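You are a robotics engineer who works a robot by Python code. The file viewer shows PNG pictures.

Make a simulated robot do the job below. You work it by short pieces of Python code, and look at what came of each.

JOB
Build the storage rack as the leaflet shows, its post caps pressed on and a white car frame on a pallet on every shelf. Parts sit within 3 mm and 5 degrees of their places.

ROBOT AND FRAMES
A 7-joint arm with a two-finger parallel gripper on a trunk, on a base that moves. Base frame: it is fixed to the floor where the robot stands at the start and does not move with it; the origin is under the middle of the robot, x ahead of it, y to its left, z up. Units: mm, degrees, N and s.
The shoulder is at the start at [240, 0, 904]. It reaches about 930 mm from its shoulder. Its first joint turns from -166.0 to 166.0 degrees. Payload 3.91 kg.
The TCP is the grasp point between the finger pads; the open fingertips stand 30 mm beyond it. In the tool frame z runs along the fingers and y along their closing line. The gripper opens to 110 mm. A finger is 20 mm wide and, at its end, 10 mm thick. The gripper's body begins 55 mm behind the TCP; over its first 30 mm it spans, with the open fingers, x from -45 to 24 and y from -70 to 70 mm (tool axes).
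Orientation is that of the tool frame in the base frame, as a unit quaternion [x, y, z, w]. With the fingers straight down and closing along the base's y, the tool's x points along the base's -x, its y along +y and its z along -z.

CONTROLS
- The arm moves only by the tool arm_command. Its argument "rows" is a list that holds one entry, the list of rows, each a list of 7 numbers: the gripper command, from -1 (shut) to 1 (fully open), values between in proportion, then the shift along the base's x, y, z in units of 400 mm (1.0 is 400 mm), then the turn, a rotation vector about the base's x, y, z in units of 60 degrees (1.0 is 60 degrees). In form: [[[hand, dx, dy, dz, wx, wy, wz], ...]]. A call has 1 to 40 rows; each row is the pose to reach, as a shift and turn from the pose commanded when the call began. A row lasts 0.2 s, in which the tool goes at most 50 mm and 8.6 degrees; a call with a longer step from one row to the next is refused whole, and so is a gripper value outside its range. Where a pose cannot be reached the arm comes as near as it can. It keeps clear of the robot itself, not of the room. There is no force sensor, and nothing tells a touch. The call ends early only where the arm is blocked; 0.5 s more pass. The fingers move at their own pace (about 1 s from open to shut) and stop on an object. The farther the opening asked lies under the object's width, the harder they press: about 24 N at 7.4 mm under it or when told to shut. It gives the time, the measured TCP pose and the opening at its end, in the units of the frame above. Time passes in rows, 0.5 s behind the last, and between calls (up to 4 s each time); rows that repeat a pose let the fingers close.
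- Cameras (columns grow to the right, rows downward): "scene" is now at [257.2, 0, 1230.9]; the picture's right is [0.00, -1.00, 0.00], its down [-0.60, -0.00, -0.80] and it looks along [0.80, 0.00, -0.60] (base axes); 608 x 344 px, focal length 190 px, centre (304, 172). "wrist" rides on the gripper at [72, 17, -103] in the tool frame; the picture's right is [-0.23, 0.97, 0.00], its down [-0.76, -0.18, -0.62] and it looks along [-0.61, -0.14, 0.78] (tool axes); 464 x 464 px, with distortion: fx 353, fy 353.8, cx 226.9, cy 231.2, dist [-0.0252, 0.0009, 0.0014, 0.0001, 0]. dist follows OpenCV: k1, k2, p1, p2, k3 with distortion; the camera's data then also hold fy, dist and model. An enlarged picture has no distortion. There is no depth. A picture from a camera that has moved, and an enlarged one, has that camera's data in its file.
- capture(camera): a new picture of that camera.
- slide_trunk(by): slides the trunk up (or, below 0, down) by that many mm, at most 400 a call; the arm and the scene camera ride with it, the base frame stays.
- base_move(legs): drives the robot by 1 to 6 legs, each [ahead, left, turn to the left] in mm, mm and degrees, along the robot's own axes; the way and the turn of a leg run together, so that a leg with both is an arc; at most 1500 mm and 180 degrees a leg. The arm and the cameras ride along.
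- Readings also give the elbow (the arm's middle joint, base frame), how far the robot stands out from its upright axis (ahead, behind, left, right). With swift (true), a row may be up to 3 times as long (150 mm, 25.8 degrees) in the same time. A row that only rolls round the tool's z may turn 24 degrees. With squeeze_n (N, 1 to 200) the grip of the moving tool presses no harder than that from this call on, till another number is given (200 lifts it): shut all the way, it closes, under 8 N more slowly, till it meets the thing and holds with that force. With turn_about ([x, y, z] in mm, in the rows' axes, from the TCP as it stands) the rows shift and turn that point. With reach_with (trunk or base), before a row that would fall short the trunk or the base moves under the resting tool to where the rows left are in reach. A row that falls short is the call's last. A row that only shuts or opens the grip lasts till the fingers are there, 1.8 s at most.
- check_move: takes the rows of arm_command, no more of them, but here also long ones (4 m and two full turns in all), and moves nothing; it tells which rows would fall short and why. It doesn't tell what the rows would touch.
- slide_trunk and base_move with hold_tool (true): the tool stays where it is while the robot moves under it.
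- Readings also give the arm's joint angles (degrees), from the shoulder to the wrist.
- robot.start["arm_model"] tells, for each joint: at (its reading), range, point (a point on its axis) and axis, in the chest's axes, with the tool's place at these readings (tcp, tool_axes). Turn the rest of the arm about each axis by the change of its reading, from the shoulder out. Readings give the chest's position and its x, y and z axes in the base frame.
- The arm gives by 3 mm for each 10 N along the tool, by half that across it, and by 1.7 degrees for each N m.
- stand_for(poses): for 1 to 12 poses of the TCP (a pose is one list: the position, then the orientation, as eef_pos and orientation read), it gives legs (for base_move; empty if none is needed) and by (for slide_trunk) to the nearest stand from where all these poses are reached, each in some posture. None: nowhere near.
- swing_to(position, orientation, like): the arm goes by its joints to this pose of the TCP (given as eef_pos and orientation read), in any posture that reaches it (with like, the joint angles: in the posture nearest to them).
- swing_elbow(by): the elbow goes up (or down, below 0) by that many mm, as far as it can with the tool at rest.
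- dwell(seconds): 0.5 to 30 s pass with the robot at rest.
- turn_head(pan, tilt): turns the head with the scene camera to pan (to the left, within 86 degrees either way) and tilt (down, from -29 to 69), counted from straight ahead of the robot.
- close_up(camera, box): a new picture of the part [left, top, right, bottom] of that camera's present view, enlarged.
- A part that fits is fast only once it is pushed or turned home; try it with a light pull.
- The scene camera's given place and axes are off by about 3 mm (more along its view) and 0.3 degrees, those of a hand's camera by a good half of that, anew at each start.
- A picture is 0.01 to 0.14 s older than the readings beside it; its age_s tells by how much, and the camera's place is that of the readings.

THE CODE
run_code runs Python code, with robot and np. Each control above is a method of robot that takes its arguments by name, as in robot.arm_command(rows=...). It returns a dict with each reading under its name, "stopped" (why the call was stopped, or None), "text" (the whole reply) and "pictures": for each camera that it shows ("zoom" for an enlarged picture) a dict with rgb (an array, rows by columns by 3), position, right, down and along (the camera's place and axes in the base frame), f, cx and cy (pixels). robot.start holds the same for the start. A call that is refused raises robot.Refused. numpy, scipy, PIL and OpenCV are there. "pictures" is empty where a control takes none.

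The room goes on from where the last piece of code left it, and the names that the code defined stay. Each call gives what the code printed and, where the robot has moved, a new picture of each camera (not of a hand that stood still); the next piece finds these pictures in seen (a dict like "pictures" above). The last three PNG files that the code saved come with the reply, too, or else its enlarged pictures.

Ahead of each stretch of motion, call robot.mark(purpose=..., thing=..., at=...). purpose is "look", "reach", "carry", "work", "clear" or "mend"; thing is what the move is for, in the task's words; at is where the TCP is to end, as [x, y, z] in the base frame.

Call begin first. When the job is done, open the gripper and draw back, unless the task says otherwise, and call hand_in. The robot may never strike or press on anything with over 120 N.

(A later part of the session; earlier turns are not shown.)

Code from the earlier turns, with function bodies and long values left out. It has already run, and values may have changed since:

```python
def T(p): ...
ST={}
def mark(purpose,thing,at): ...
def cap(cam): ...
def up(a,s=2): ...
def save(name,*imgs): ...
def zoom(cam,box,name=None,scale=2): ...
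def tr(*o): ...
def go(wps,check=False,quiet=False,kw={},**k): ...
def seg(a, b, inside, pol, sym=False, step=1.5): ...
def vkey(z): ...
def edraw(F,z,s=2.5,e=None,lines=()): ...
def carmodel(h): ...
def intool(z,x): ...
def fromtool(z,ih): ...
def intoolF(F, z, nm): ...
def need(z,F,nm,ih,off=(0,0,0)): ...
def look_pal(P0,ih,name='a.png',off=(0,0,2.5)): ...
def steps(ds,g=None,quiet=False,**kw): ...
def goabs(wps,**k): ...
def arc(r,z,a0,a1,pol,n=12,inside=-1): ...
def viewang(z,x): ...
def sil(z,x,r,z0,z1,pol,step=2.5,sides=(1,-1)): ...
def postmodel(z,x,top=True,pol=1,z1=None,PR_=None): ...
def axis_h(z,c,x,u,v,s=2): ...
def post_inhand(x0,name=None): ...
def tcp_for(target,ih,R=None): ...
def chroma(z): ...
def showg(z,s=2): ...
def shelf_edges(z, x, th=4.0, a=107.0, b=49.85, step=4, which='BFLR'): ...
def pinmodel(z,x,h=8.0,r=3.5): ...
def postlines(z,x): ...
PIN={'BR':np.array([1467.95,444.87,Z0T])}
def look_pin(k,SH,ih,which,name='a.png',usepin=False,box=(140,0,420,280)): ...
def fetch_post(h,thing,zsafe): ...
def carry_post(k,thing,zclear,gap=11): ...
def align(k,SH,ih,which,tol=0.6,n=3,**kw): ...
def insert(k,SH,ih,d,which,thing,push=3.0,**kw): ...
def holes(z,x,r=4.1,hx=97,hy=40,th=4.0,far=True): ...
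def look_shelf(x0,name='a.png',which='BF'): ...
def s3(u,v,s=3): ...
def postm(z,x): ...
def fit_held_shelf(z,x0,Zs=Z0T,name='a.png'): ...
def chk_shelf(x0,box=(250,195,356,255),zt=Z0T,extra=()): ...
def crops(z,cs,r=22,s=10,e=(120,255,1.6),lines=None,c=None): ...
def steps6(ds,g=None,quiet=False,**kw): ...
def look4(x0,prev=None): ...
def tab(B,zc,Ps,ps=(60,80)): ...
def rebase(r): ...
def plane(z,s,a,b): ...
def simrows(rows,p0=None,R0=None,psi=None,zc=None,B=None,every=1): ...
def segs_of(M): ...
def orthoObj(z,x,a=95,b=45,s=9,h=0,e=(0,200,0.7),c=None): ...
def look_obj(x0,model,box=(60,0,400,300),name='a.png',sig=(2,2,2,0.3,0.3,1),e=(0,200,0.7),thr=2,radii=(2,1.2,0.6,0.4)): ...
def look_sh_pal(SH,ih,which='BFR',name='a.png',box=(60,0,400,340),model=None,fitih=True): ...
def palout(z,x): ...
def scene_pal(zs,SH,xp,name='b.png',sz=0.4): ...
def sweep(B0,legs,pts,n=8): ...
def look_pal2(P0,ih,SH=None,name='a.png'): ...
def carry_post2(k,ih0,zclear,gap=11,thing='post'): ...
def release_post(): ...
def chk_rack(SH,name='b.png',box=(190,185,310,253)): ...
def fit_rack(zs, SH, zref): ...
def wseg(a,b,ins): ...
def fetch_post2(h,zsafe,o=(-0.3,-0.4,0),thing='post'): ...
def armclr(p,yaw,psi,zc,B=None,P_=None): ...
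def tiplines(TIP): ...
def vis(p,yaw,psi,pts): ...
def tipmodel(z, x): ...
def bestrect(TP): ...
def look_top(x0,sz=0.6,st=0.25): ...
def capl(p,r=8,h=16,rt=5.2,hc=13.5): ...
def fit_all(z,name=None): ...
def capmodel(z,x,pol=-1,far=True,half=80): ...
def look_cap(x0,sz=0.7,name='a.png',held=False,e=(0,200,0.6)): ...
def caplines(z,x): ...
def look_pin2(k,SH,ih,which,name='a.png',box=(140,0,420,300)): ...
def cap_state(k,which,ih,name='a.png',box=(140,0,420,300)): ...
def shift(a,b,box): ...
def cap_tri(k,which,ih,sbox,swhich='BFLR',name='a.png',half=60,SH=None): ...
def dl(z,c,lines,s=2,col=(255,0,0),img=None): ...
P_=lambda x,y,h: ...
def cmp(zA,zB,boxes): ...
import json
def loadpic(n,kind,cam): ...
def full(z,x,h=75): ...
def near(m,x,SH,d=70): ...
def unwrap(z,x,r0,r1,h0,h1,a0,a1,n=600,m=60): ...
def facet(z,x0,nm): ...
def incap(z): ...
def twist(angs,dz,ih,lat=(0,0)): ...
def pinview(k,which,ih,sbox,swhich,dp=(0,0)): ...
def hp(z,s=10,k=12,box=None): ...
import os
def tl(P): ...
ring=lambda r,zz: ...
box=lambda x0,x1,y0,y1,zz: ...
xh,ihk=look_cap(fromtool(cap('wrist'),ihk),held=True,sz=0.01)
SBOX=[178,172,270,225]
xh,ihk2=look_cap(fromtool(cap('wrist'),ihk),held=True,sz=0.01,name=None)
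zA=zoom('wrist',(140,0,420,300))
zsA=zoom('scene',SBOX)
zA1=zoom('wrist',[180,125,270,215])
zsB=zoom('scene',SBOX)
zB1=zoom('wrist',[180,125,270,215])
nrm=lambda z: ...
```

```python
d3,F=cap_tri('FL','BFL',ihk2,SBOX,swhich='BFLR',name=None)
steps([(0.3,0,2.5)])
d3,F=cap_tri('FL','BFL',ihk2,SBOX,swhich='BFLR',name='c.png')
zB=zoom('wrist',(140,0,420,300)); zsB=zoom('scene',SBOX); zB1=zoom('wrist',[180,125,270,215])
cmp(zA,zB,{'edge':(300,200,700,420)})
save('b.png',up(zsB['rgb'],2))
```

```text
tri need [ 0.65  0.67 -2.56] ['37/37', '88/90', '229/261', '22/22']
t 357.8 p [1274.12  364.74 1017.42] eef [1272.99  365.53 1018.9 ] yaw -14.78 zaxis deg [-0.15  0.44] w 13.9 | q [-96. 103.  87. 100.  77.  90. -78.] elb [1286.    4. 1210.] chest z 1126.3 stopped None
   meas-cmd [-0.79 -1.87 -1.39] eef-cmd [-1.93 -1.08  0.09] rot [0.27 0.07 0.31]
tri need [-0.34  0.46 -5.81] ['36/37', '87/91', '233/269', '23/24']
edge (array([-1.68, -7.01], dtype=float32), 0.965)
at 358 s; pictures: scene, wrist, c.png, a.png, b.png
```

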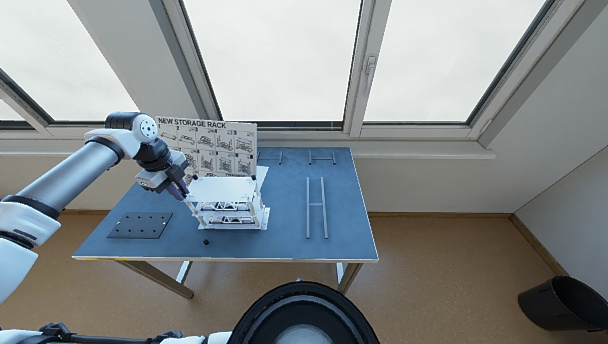

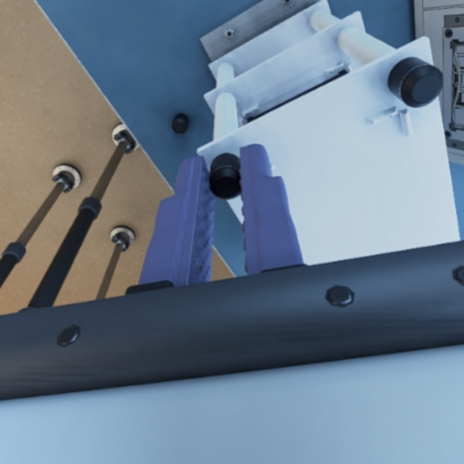

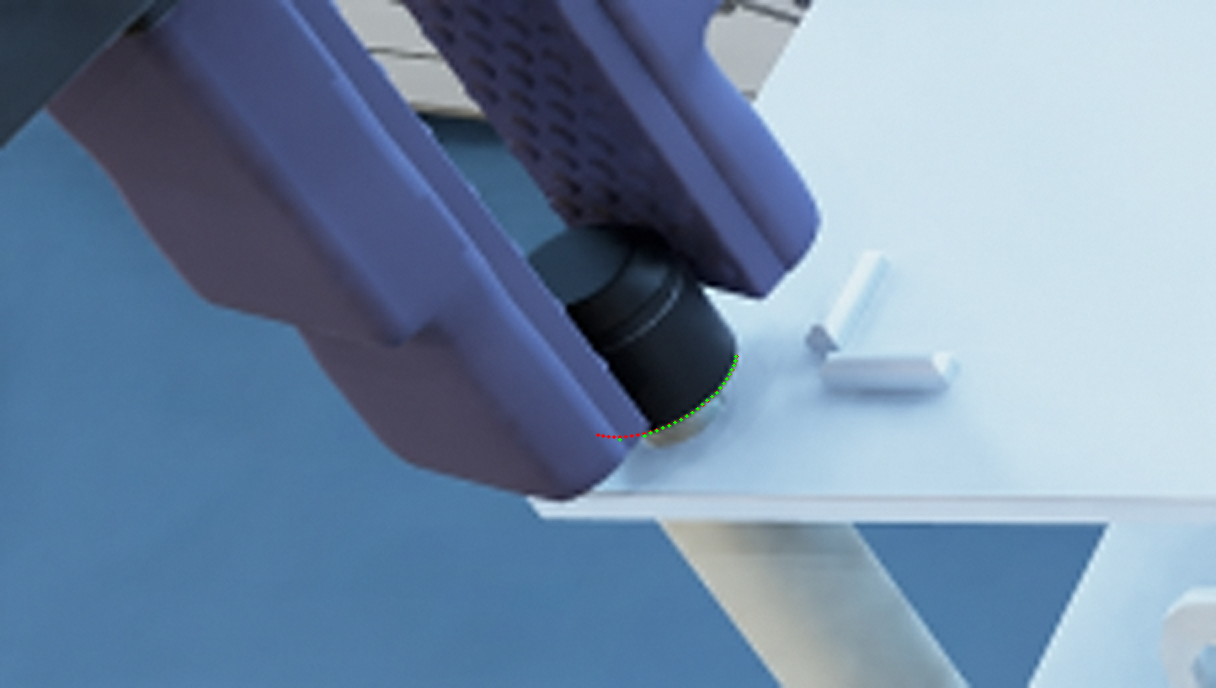

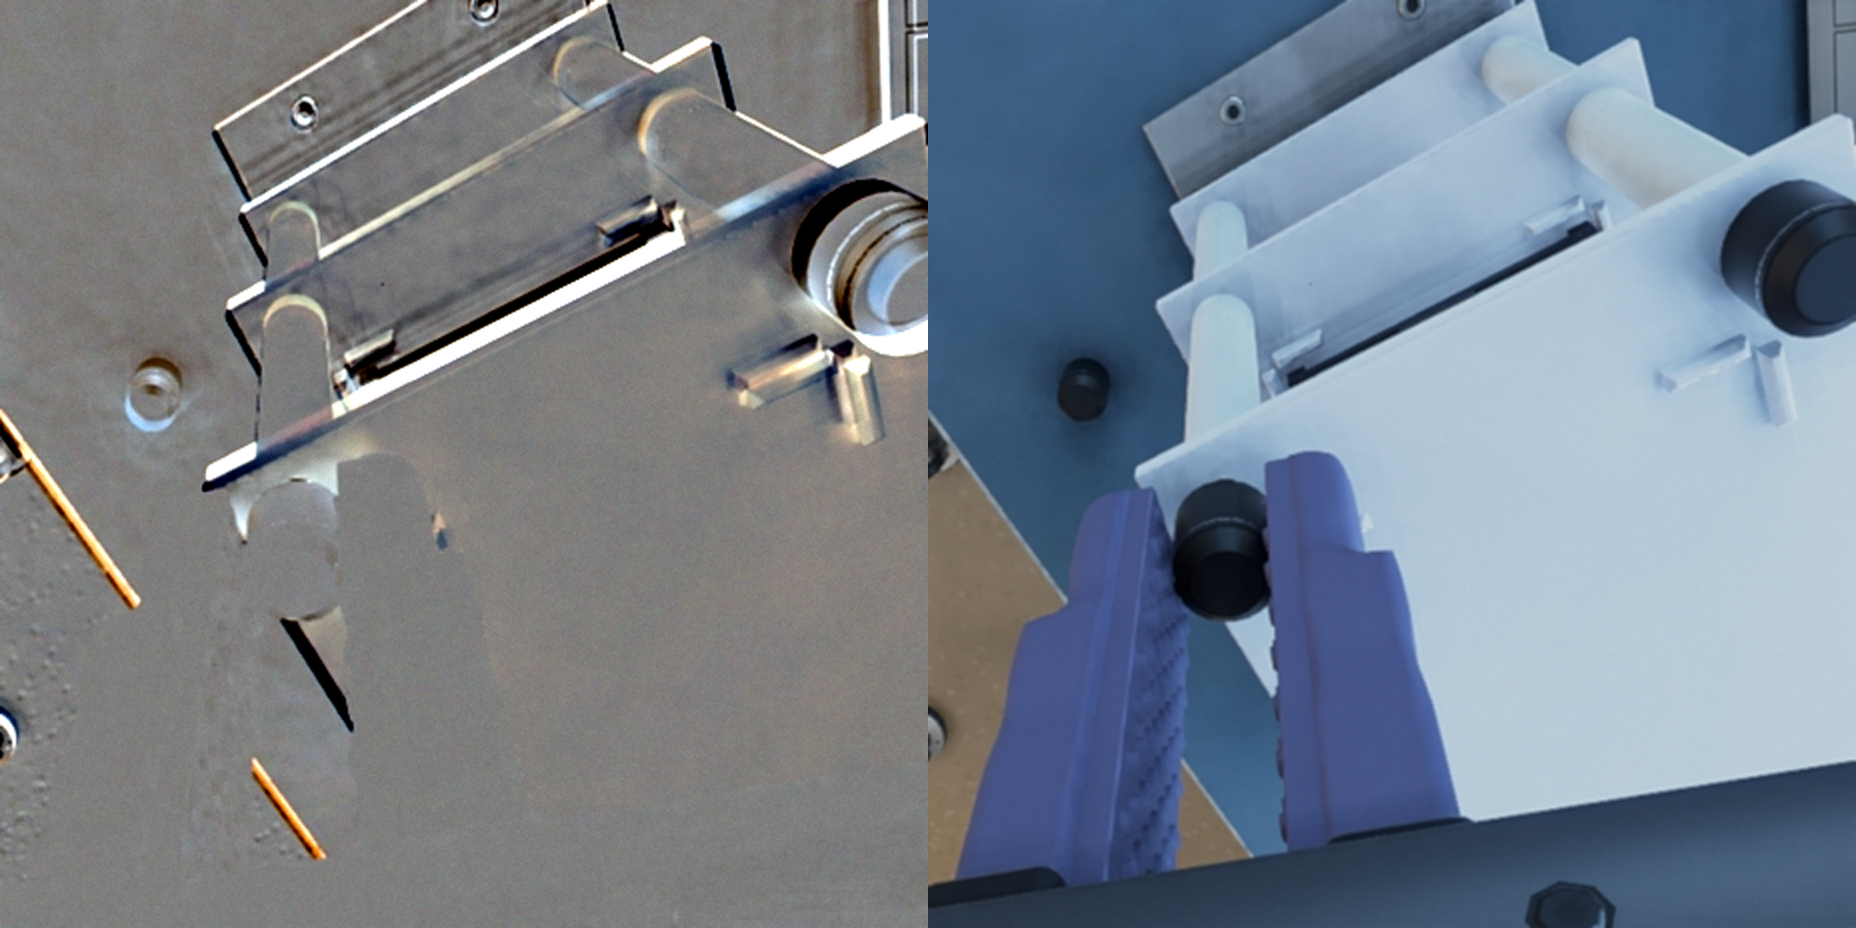

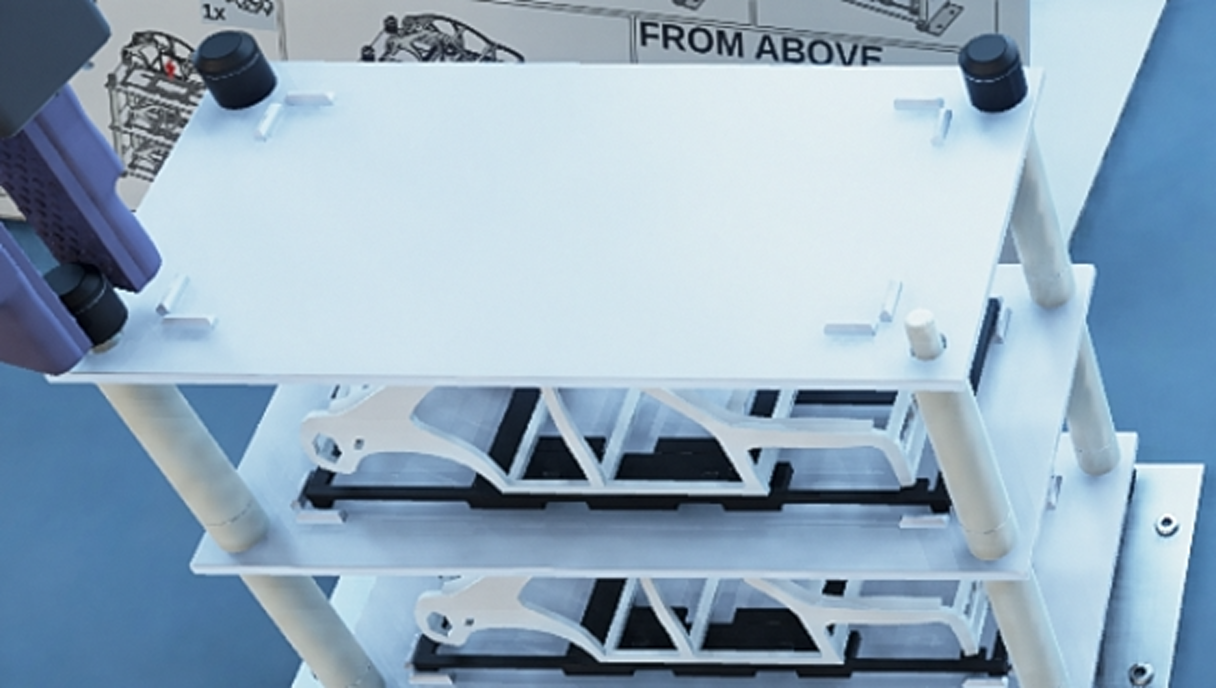

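```python
fl=sorted(os.listdir('pics'),key=lambda s:os.path.getmtime('pics/'+s)); print(len(fl)); print(fl[-260:])
```

```text
2790
['470_wrist.json', '848_scene.json', '1056_zoom.json', '1337_zoom.json', '407_wrist.png', '594_zoom.png', '368_zoom.png', '918_wrist.json', '1237_zoom.png', '1302_scene.json', '549_wrist.json', '1067_scene.png', '028_zoom.png', '949_scene.json', '1266_wrist.json', '301_wrist.png', '568_zoom.png', '688_wrist.png', '614_zoom.json', '686_scene.png', '1203_scene.png', '607_zoom.json', '755_scene.png', '1190_zoom.json', '765_wrist.json', '132_wrist.json', '1261_wrist.json', '846_zoom.png', '128_wrist.png', '1195_zoom.png', '863_wrist.png', '017_zoom.png', '684_wrist.json', '820_zoom.png', '781_wrist.png', '082_wrist.json', '314_scene.json', '076_wrist.json', '1335_zoom.json', '227_zoom.json', '976_zoom.png', '316_wrist.png', '1174_wrist.png', '1479_scene.png', '861_wrist.json', '863_wrist.json', '1172_zoom.png', '368_zoom.json', '1493_wrist.json', '1364_scene.json', '1333_zoom.json', '1290_scene.png', '072_wrist.json', '1133_zoom.json', '768_scene.png', '1116_wrist.png', '1477_zoom.png', '333_wrist.json', '053_zoom.json', '983_scene.json', '1030_scene.png', '490_scene.png', '104_wrist.png', '1395_zoom.json', '694_wrist.json', '1230_scene.png', '1168_wrist.png', '002_zoom.png', '1041_wrist.png', '864_zoom.png', '806_wrist.json', '423_zoom.json', '028_zoom.json', '1112_wrist.png', '1070_wrist.png', '1502_zoom.json', '1263_scene.png', '117_wrist.png', '647_zoom.json', '1299_zoom.json', '1338_wrist.json', '1337_zoom.png', '1247_zoom.json', '1482_zoom.json', '126_scene.png', '1415_wrist.json', '128_wrist.json', '1488_zoom.png', '046_wrist.png', '601_scene.png', '327_zoom.json', '1197_zoom.png', '1355_zoom.png', '1485_scene.png', '455_wrist.json', '585_wrist.json',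 '132_wrist.png', '095_scene.json', '198_zoom.png', '327_zoom.png', '1275_wrist.png', '288_wrist.png', '980_zoom.json', '308_wrist.png', '1469_zoom.png', '1194_wrist.png', '889_wrist.png', '119_wrist.png', '085_zoom.png', '1013_wrist.png', '1278_zoom.json', '1236_zoom.png', '845_zoom.json', '826_zoom.json', '956_zoom.png', '588_zoom.png', '840_zoom.json', '305_wrist.json', '161_zoom.json', '1061_wrist.png', '182_scene.json', '202_zoom.png', '079_wrist.png', '235_scene.json', '1446_zoom.png', '365_scene.png', '613_wrist.png', '807_wrist.json', '1317_zoom.json', '532_scene.png', '1157_zoom.json', '838_wrist.json', '480_scene.json', '1166_zoom.json', '209_zoom.png', '352_zoom.png', '562_wrist.png', '396_wrist.png', '994_wrist.json', '841_zoom.png', '1236_zoom.json', '545_wrist.png', '396_scene.png', '026_zoom.png', '447_wrist.json', '432_wrist.png', '526_wrist.png', '979_zoom.json', '1361_zoom.png', '1416_zoom.json', '1123_wrist.json', '005_zoom.json', '1394_zoom.json', '1069_wrist.json', '1412_wrist.json', '015_zoom.png', '1477_zoom.json', '1172_zoom.json', '722_wrist.png', '326_wrist.png', '473_zoom.png', '907_zoom.png', '1067_wrist.png', '1131_zoom.png', '817_zoom.json', '1476_zoom.json', '715_wrist.json', '600_zoom.png', '1406_zoom.json', '1197_zoom.json', '761_zoom.json', '1043_wrist.json', '235_wrist.json', '1107_wrist.json', '095_wrist.json', '320_zoom.json', '445_zoom.json', '1207_wrist.png', '1441_scene.json', '240_zoom.json', '646_wrist.png', '398_scene.png', '1267_zoom.json', '1371_zoom.png', '001_scene.json', '994_wrist.png', '786_wrist.png', '884_wrist.json', '628_zoom.json', '1164_zoom.png', '976_zoom.json', '148_wrist.json', '1461_zoom.json', '523_zoom.json', '528_wrist.json', '586_zoom.png', '1250_zoom.json', '134_wrist.json', '490_scene.json', '819_scene.png',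 '1449_scene.png', '693_zoom.json', '1427_scene.json', '794_wrist.json', '980_zoom.png', '1233_scene.png', '1046_zoom.png', '404_zoom.json', '267_wrist.json', '195_wrist.png', '293_wrist.png', '1286_wrist.json', '377_zoom.json', '093_wrist.png', '506_zoom.json', '532_wrist.json', '329_wrist.png', '938_wrist.json', '462_wrist.json', '1466_wrist.png', '1393_scene.png', '823_wrist.png', '1490_scene.png', '125_zoom.json', '1283_scene.png', '778_wrist.json', '960_wrist.png', '1126_wrist.json', '1359_wrist.png', '463_zoom.png', '061_wrist.json', '512_wrist.json', '814_scene.png', '637_wrist.png', '1481_wrist.png', '257_scene.json', '1472_zoom.png', '1305_wrist.png', '086_zoom.png', '782_wrist.json', '294_zoom.png', '312_wrist.json', '870_wrist.json', '1167_wrist.png', '723_zoom.png', '281_wrist.json', '1240_zoom.json', '1110_wrist.json', '159_wrist.json', '1074_scene.json', '1427_scene.png', '1351_wrist.json', '905_wrist.json', '627_wrist.png', '389_scene.png', '466_wrist.png', '933_scene.png', '1166_zoom.png', '1396_zoom.png', '1137_wrist.png']
at 358 s; pictures: none, as the robot has not moved
```

```python
for n in range(1370,1432):
    for kind in ('zoom',):
        f=f'pics/{n}_{kind}.json'
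        if os.path.exists(f):
            j=json.load(open(f)); print(n,T(j['position']).round(1),round(j['f']),round(j['cx']),round(j['cy']))
```

```text
1370 [1207.4  480.1 1118.1] 537 149 359
1371 [1207.4  480.1 1118.1] 1814 242 547
1373 [1207.4  480.1 1118.1] 1814 231 526
1374 [1207.4  480.1 1118.1] 537 149 359
1375 [1606.1  128.5 1442.3] 989 755 -83
1377 [1606.1  128.5 1442.3] 3037 2112 -356
1380 [1207.7  481.8 1120.5] 537 149 359
1381 [1207.7  481.8 1120.5] 1814 242 547
1383 [1207.7  481.8 1120.5] 1814 231 526
1384 [1207.7  481.8 1120.5] 537 149 359
1385 [1605.6  129.5 1441.9] 989 755 -83
1387 [1605.6  129.5 1441.9] 3037 2112 -340
1394 [1605.7  129.4 1441.9] 768 674 170
1395 [1208.1  481.  1116.2] 695 -17 466
1396 [1605.7  129.4 1441.9] 2565 1784 -1274
1397 [1605.7  129.4 1441.9] 634 735 200
1406 [1242.3  372.8 1152.5] 1772 89 1175
1407 [1639.6   21.1 1441.8] 816 633 9
1416 [1170.3  278.   965.8] 1810 200 660
1421 [1167.   282.1  938.8] 1814 247 490
1426 [1169.3  283.   937.6] 1814 252 526
1431 [1640.    20.3 1444.2] 1088 757 -17
at 358 s; pictures: none, as the robot has not moved
```

```python
A_=loadpic(1374,'zoom','wrist'); B_=loadpic(1384,'zoom','wrist')
save('a.png',up(A_['rgb'][:300,20:320],3),up(B_['rgb'][:300,20:320],3))
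A_=loadpic(1375,'zoom','scene'); B_=loadpic(1385,'zoom','scene')
save('b.png',np.vstack([up(A_['rgb'],2),up(B_['rgb'],2)]))
for n in range(1340,1370):
    f=f'pics/{n}_zoom.json'
    if os.path.exists(f):
        j=json.load(open(f)); print(n,T(j['position']).round(1),round(j['f']),round(j['cx']),round(j['cy']))
```

```text
1344 [1207.2  480.8 1129.7] 1814 231 526
1345 [1207.2  480.8 1129.7] 537 149 359
1346 [1605.6  129.5 1441.9] 989 755 -83
1348 [1605.6  129.5 1441.9] 3037 2144 -308
1353 [1207.7  481.  1119.5] 1814 231 526
1354 [1207.7  481.  1119.5] 537 149 359
1355 [1605.6  129.5 1441.9] 989 755 -83
1357 [1605.6  129.5 1441.9] 3037 2112 -340
1361 [1207.2  480.  1118.1] 1814 231 526
1362 [1207.2  480.  1118.1] 537 149 359
1363 [1605.8  128.9 1442.2] 989 755 -83
1365 [1605.8  128.9 1442.2] 3037 2112 -356
1366 [1207.2  480.  1118.1] 1814 242 547
at 358 s; pictures: a.png, b.png
```

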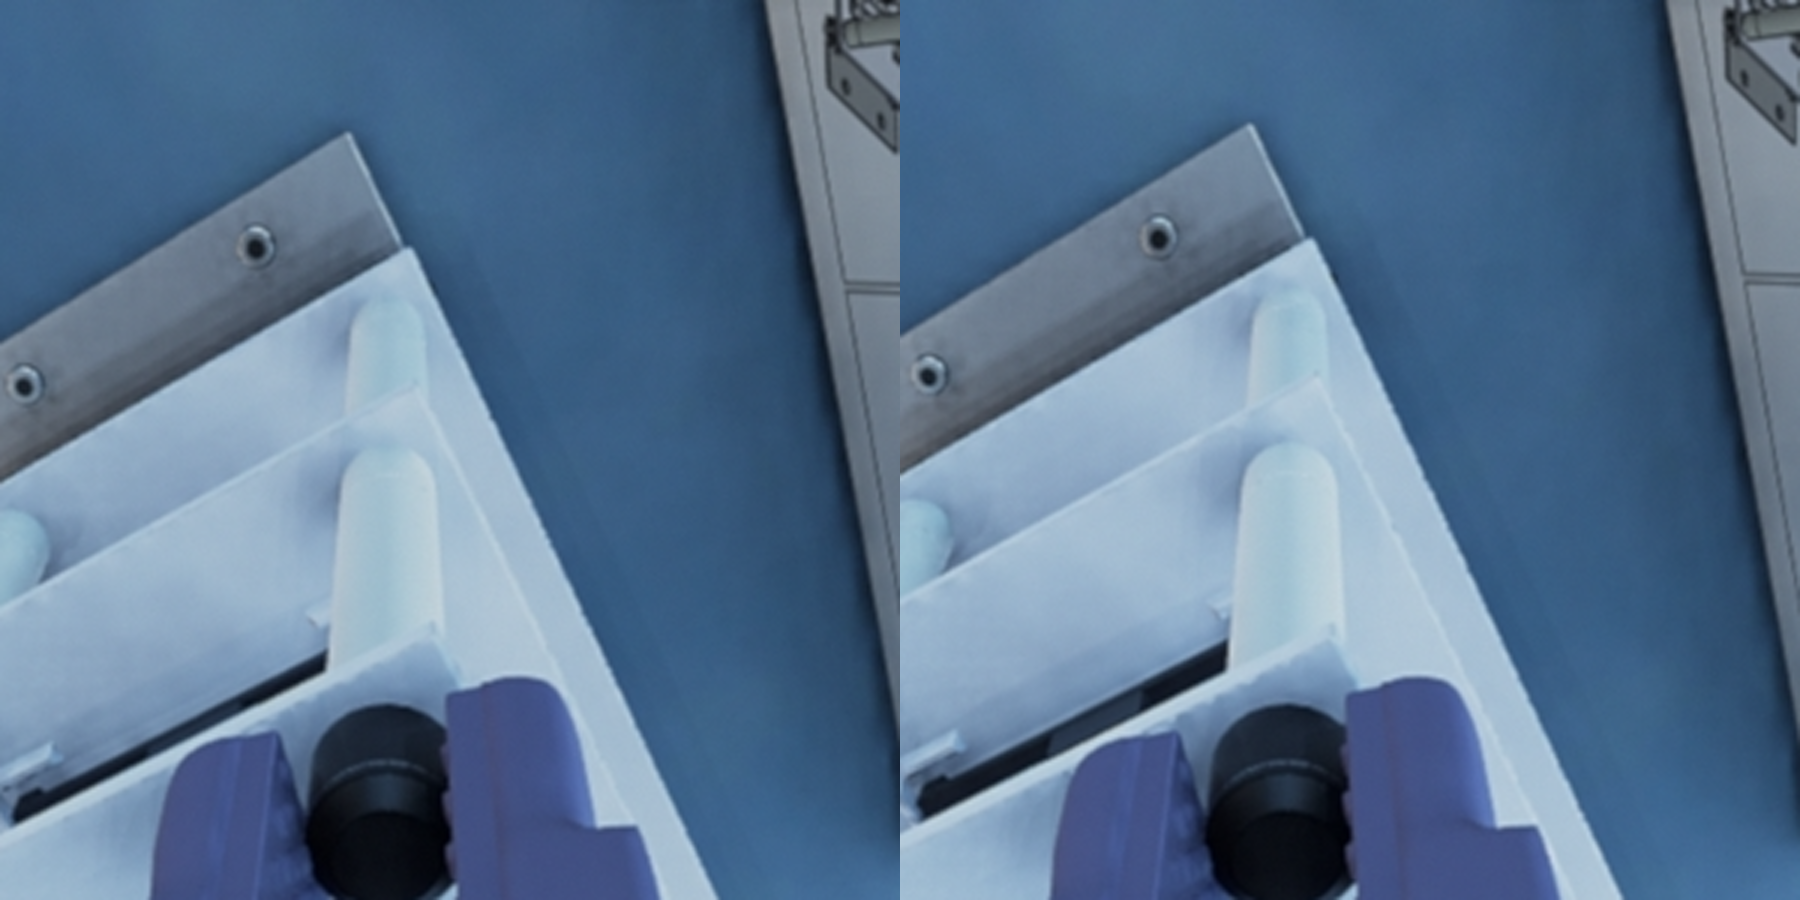

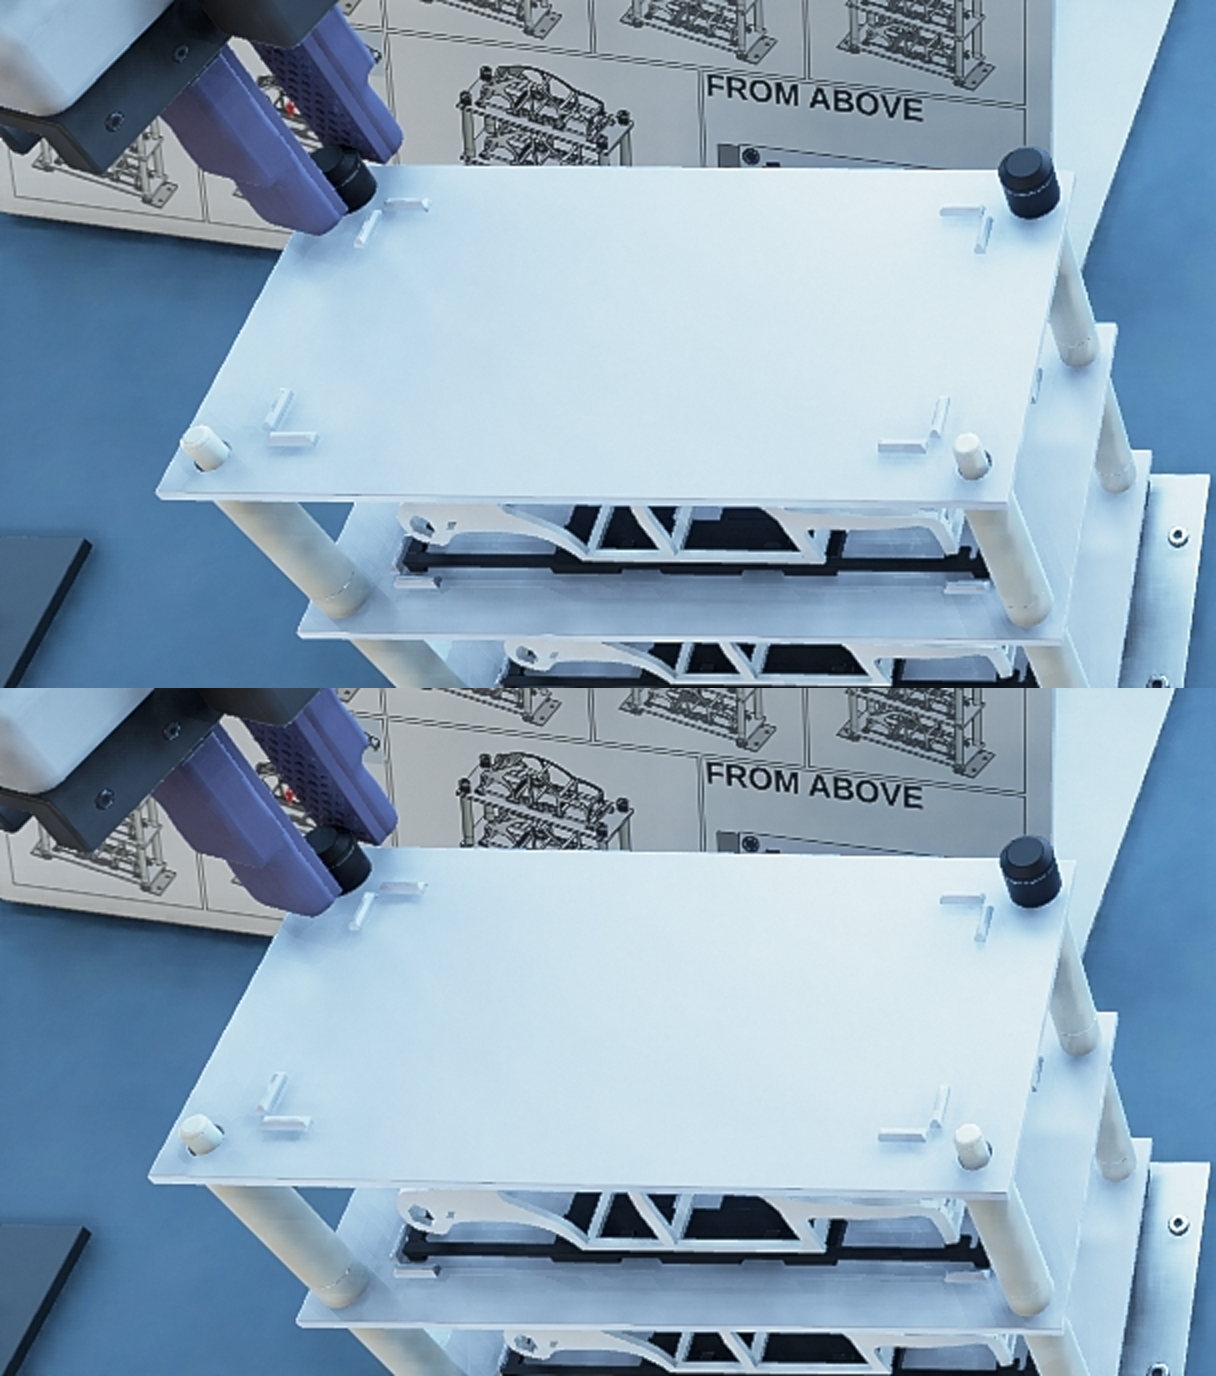

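```python
p=ST['p']; P=PIN['FR']+[0.9,0.3,0]
mark('carry','third post cap',(P[0],P[1],1013))
wps=[((p[0],p[1],1052),345,0),((P[0],P[1],1052),320,0),((P[0],P[1],1029),320,0)]
go(wps,rad=[16,16],check=True,vend=8)
xh,ihk=look_cap(fromtool(cap('wrist'),ihk2),held=True,sz=0.01,name='c.png')
d3,F=cap_tri('FR','FR',ihk,SBOX,swhich='BFL')
save('b.png',edraw(F,F['_items'][1][0],2))
```

```text
t 360.2 p [1469.04  367.88 1028.86] eef [1468.21  367.26 1030.3 ] yaw -40.03 zaxis deg [ 0.14 -0.28] w 13.9 | q [-88. 106.  81. 122.  72.  89. -84.] elb [1299.   50. 1229.] chest z 1126.4 stopped None
   meas-cmd [ 0.39  0.26 -1.52] eef-cmd [-0.44 -0.36 -0.09] rot [-0.01 -0.19  0.28]
cap [1469.51  367.53  995.03] inl 35 38 bottom in tool [-0.41  0.1  33.83]
tri need [ -2.27  -1.09 -17.61] ['37/38', '70/71', '169/181', '23/24']
at 360 s; pictures: scene, wrist, c.png, a.png, b.png
```

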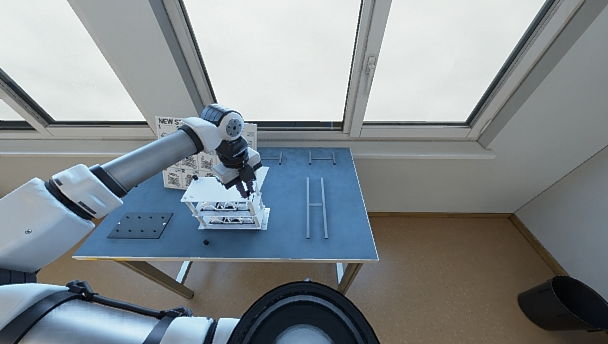

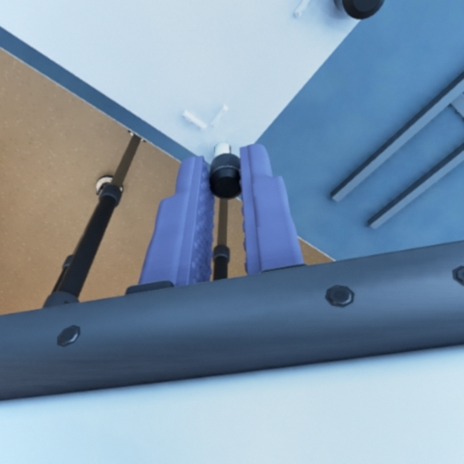

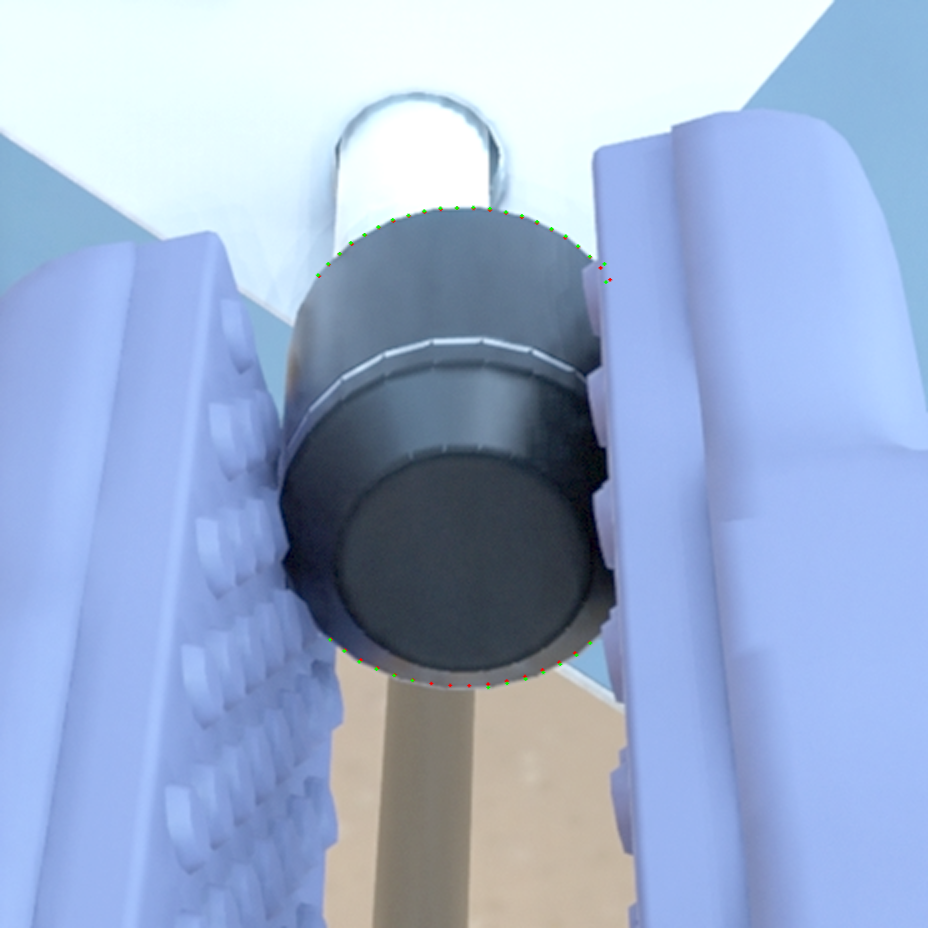

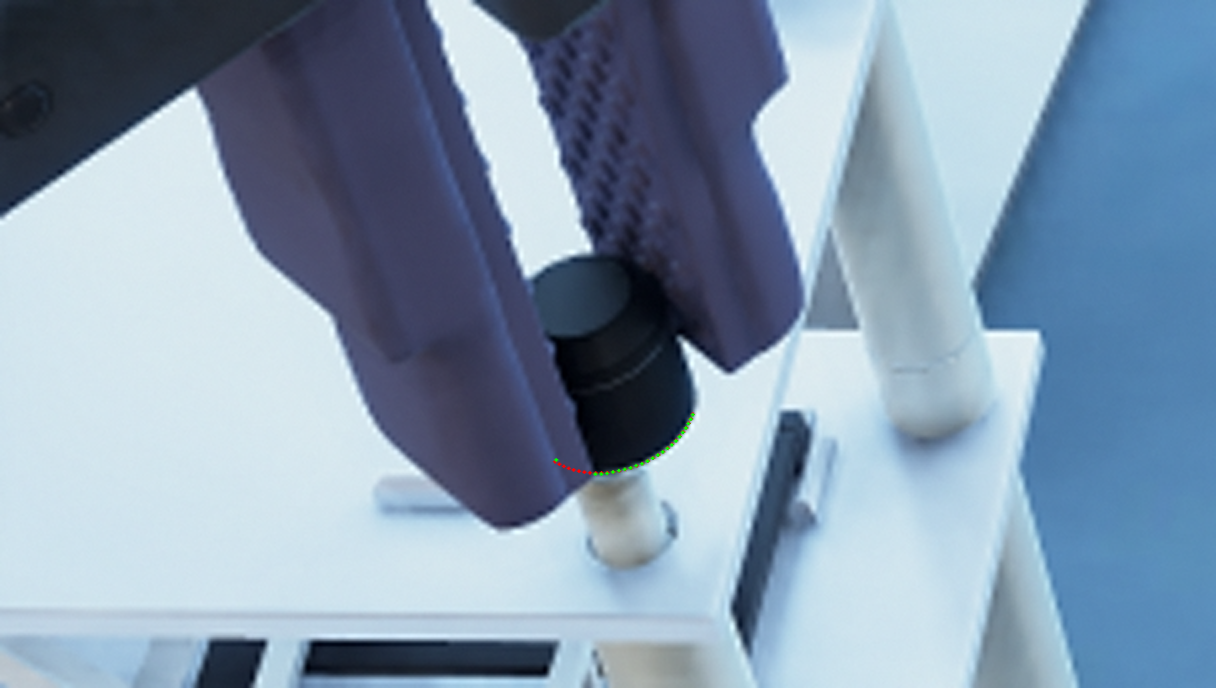

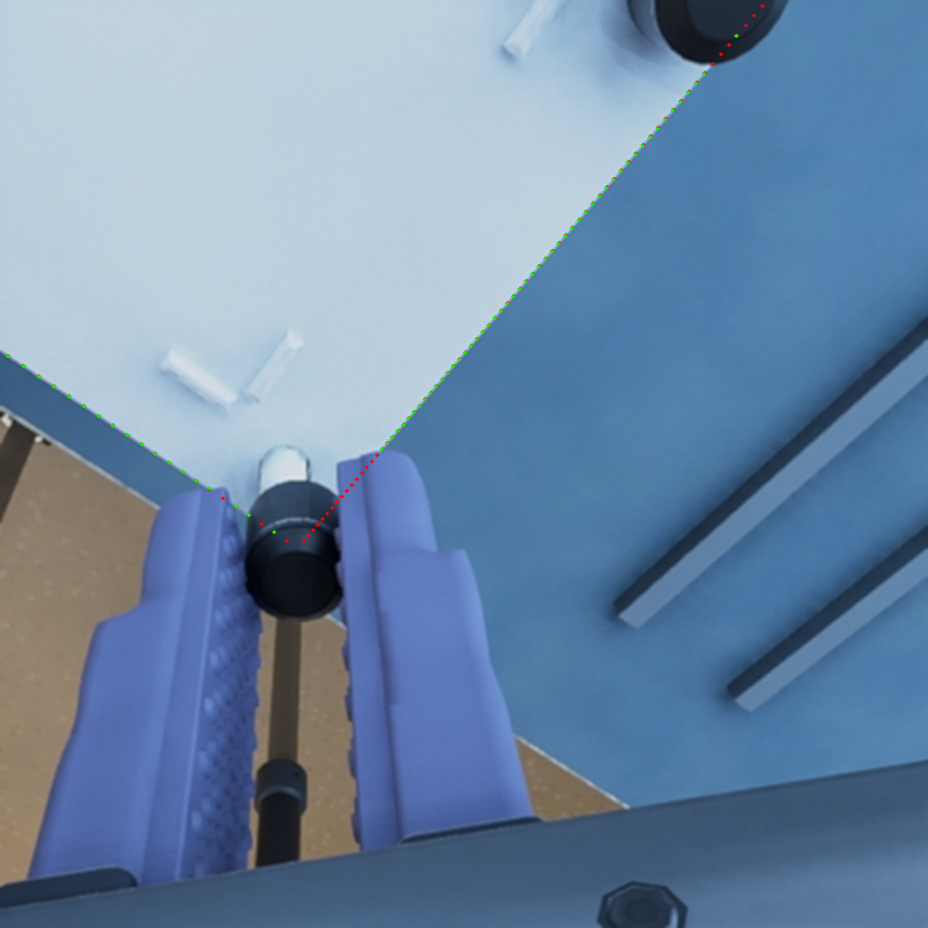

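```python
steps([(-1.7,-0.9,-3),(-1.7,-0.9,-5)])
d3,F=pinview('FR','FR',ihk,SBOX,'BFL')
```

```text
t 361.1 p [1465.12  367.07 1022.94] eef [1465.58  366.19 1023.  ] yaw -39.99 zaxis deg [ 0.22 -0.3 ] w 13.9 | q [-88. 105.  82. 122.  72.  89. -84.] elb [1295.   50. 1228.] chest z 1126.4 stopped None
   meas-cmd [-1.83  0.35 -2.44] eef-cmd [-1.37 -0.53 -2.39] rot [-0.02 -0.26  0.32]
tri need [  0.36  -1.09 -11.5 ] ['35/37', '61/63', '166/178', '24/25']
at 361 s; pictures: scene, wrist, a.png, b.png
```

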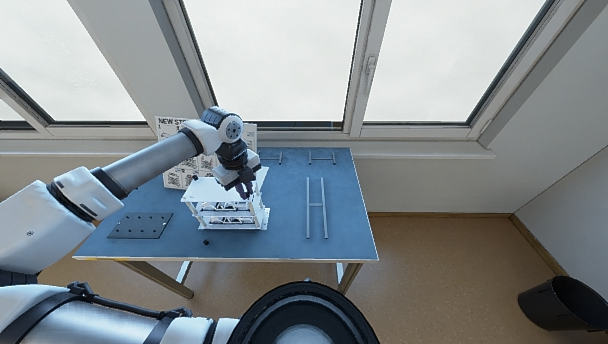

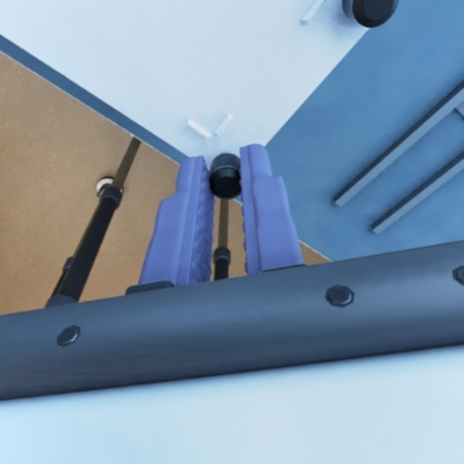

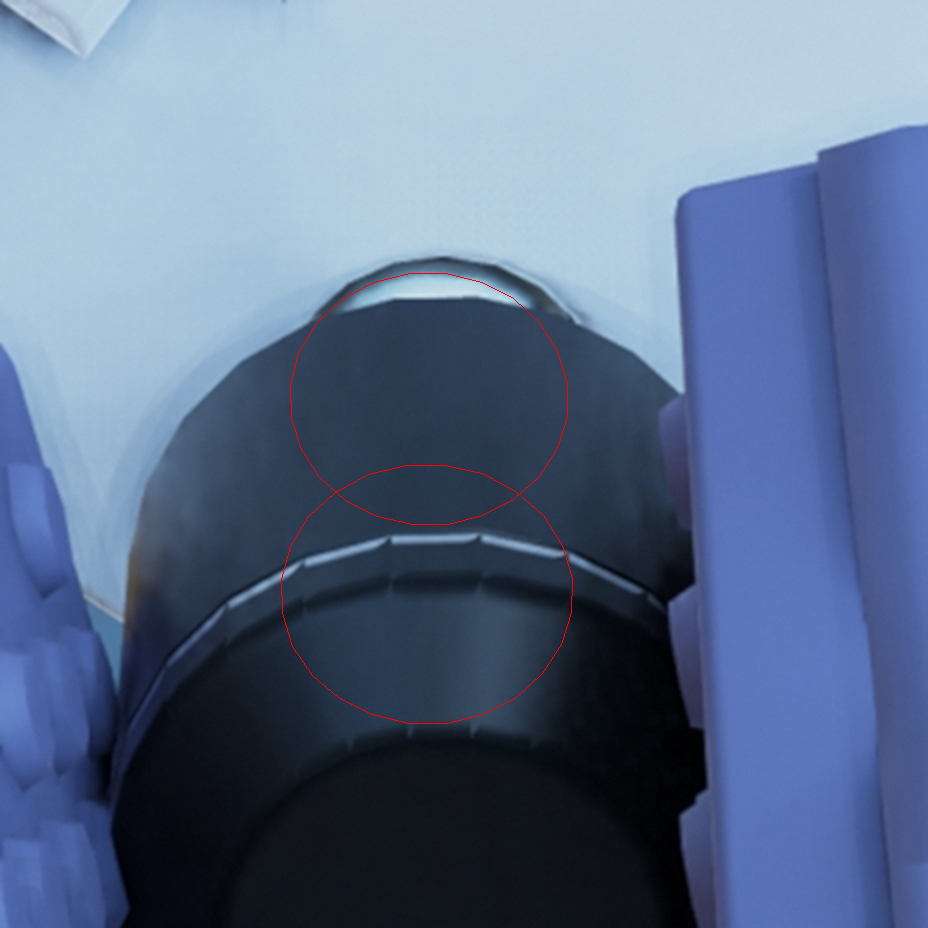

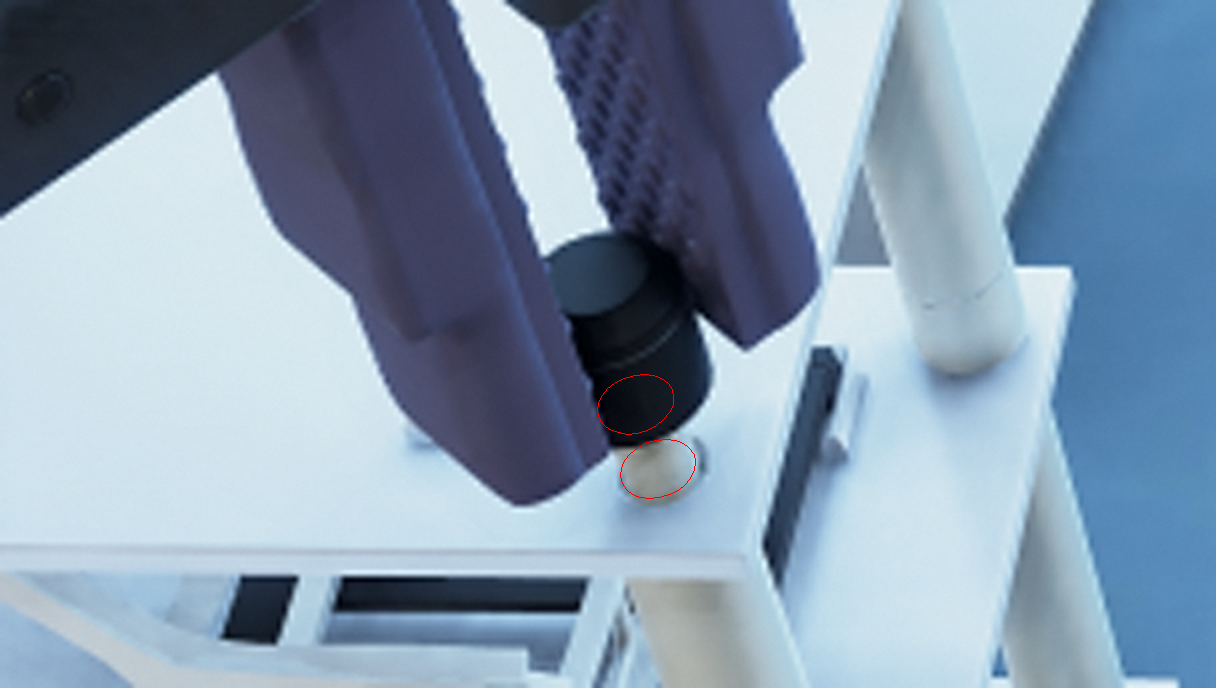

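```python
mark('work','third post cap',ST['p']+[0,0,-11.5])
steps([(0.3,-0.9,0),(0.3,-0.9,-3),(0.3,-0.9,-7),(0.3,-0.9,-11),(0.3,-0.9,-15),(0.3,-0.9,-18.8),(0.3,-0.9,-18.8)])
xh,ihk2=look_cap(fromtool(cap('wrist'),ihk),held=True,sz=0.01,name=None)
d3,F=cap_tri('FR','FR',ihk2,SBOX,swhich='BFL')
zA=zoom('wrist',(140,0,420,300)); zsA=zoom('scene',SBOX); zA1=zoom('wrist',[180,125,270,215])
save('b.png',up(zA1['rgb'],2))
```

```text
t 362.8 p [1465.05  364.21 1011.28] eef [1464.82  363.83 1012.6 ] yaw -40.08 zaxis deg [0.22 0.05] w 13.9 | q [-88. 104.  83. 123.  74.  88. -84.] elb [1292.   48. 1222.] chest z 1127.9 stopped None
   meas-cmd [-2.2  -1.61  4.69] eef-cmd [-2.43 -1.99  6.01] rot [ 0.32 -0.26  0.23]
cap [1465.62  364.3   977.45] inl 34 38 bottom in tool [-0.31  0.33 33.83]
tri need [ 0.57  0.88 -0.45] ['36/37', '61/61', '161/183', '24/25']
at 363 s; pictures: scene, wrist, a.png, b.png
```

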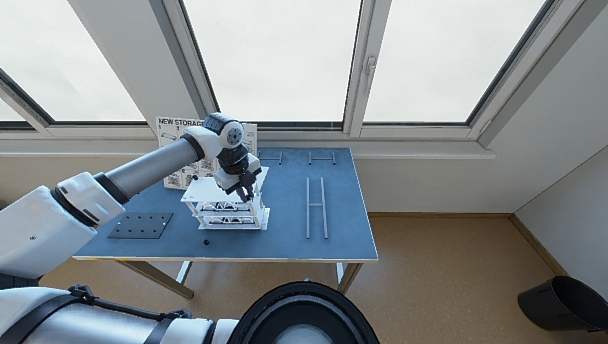

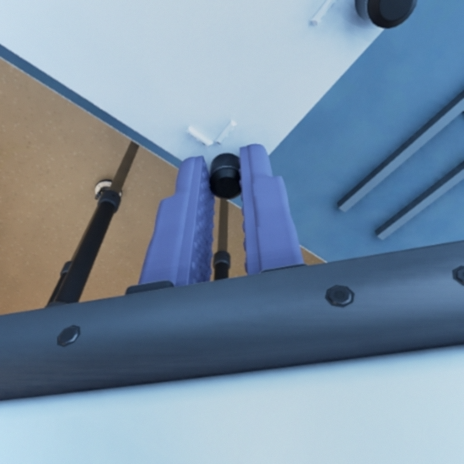

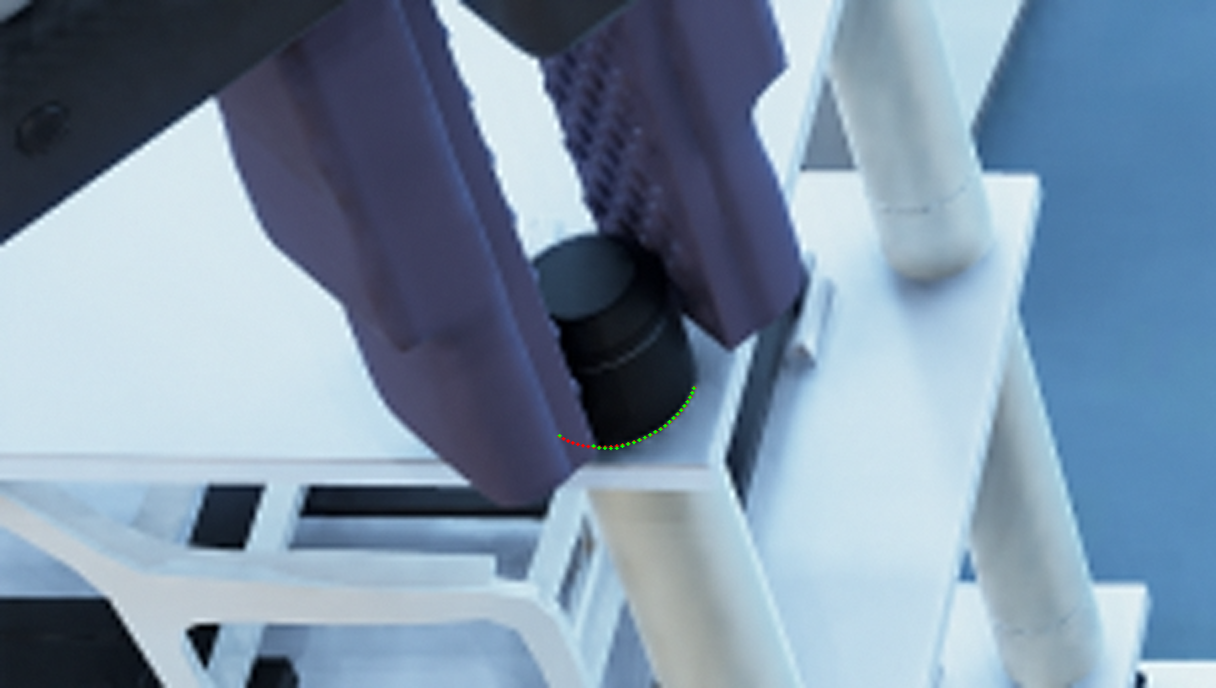

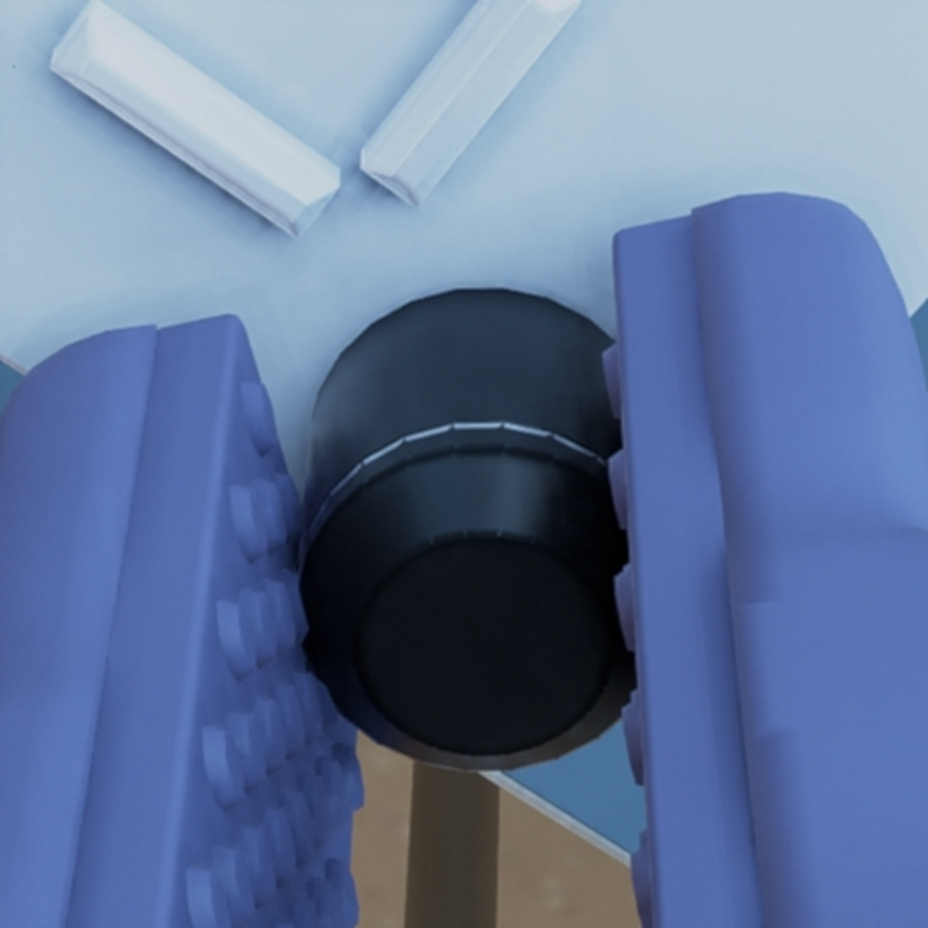

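```python
steps([(0.6,0.9,-0.5),(0.6,0.9,-0.5),(0.6,0.9,4),(0.6,0.9,8),(0.6,0.9,11.3)])
xh,ihk3=look_cap(fromtool(cap('wrist'),ihk2),held=True,sz=0.01,name=None)
d3,F=cap_tri('FR','FR',ihk3,SBOX,swhich='BFL',name='c.png')
zB=zoom('wrist',(140,0,420,300)); zsB=zoom('scene',SBOX); zB1=zoom('wrist',[180,125,270,215])
cmp(zA1,zB1,{'loc':(40,0,600,250),'cap':(340,420,600,740)})
save('b.png',up(zsB['rgb'],2))
```

```text
t 364.2 p [1467.09  366.58 1016.15] eef [1466.11  365.35 1018.7 ] yaw -39.95 zaxis deg [ 0.16 -0.25] w 13.9 | q [-88. 105.  83. 122.  73.  88. -84.] elb [1294.   47. 1225.] chest z 1126.3 stopped None
   meas-cmd [-0.76 -0.15 -1.73] eef-cmd [-1.74 -1.37  0.81] rot [ 0.02 -0.21  0.36]
cap [1467.51  366.31  982.32] inl 34 38 bottom in tool [-0.32  0.12 33.83]
tri need [-0.04 -0.29 -5.35] ['36/36', '59/59', '170/183', '24/25']
loc (array([ -8.98, -19.86], dtype=float32), 0.977)
cap (array([-0.  ,  0.07], dtype=float32), 0.997)
at 364 s; pictures: scene, wrist, c.png, a.png, b.png
```

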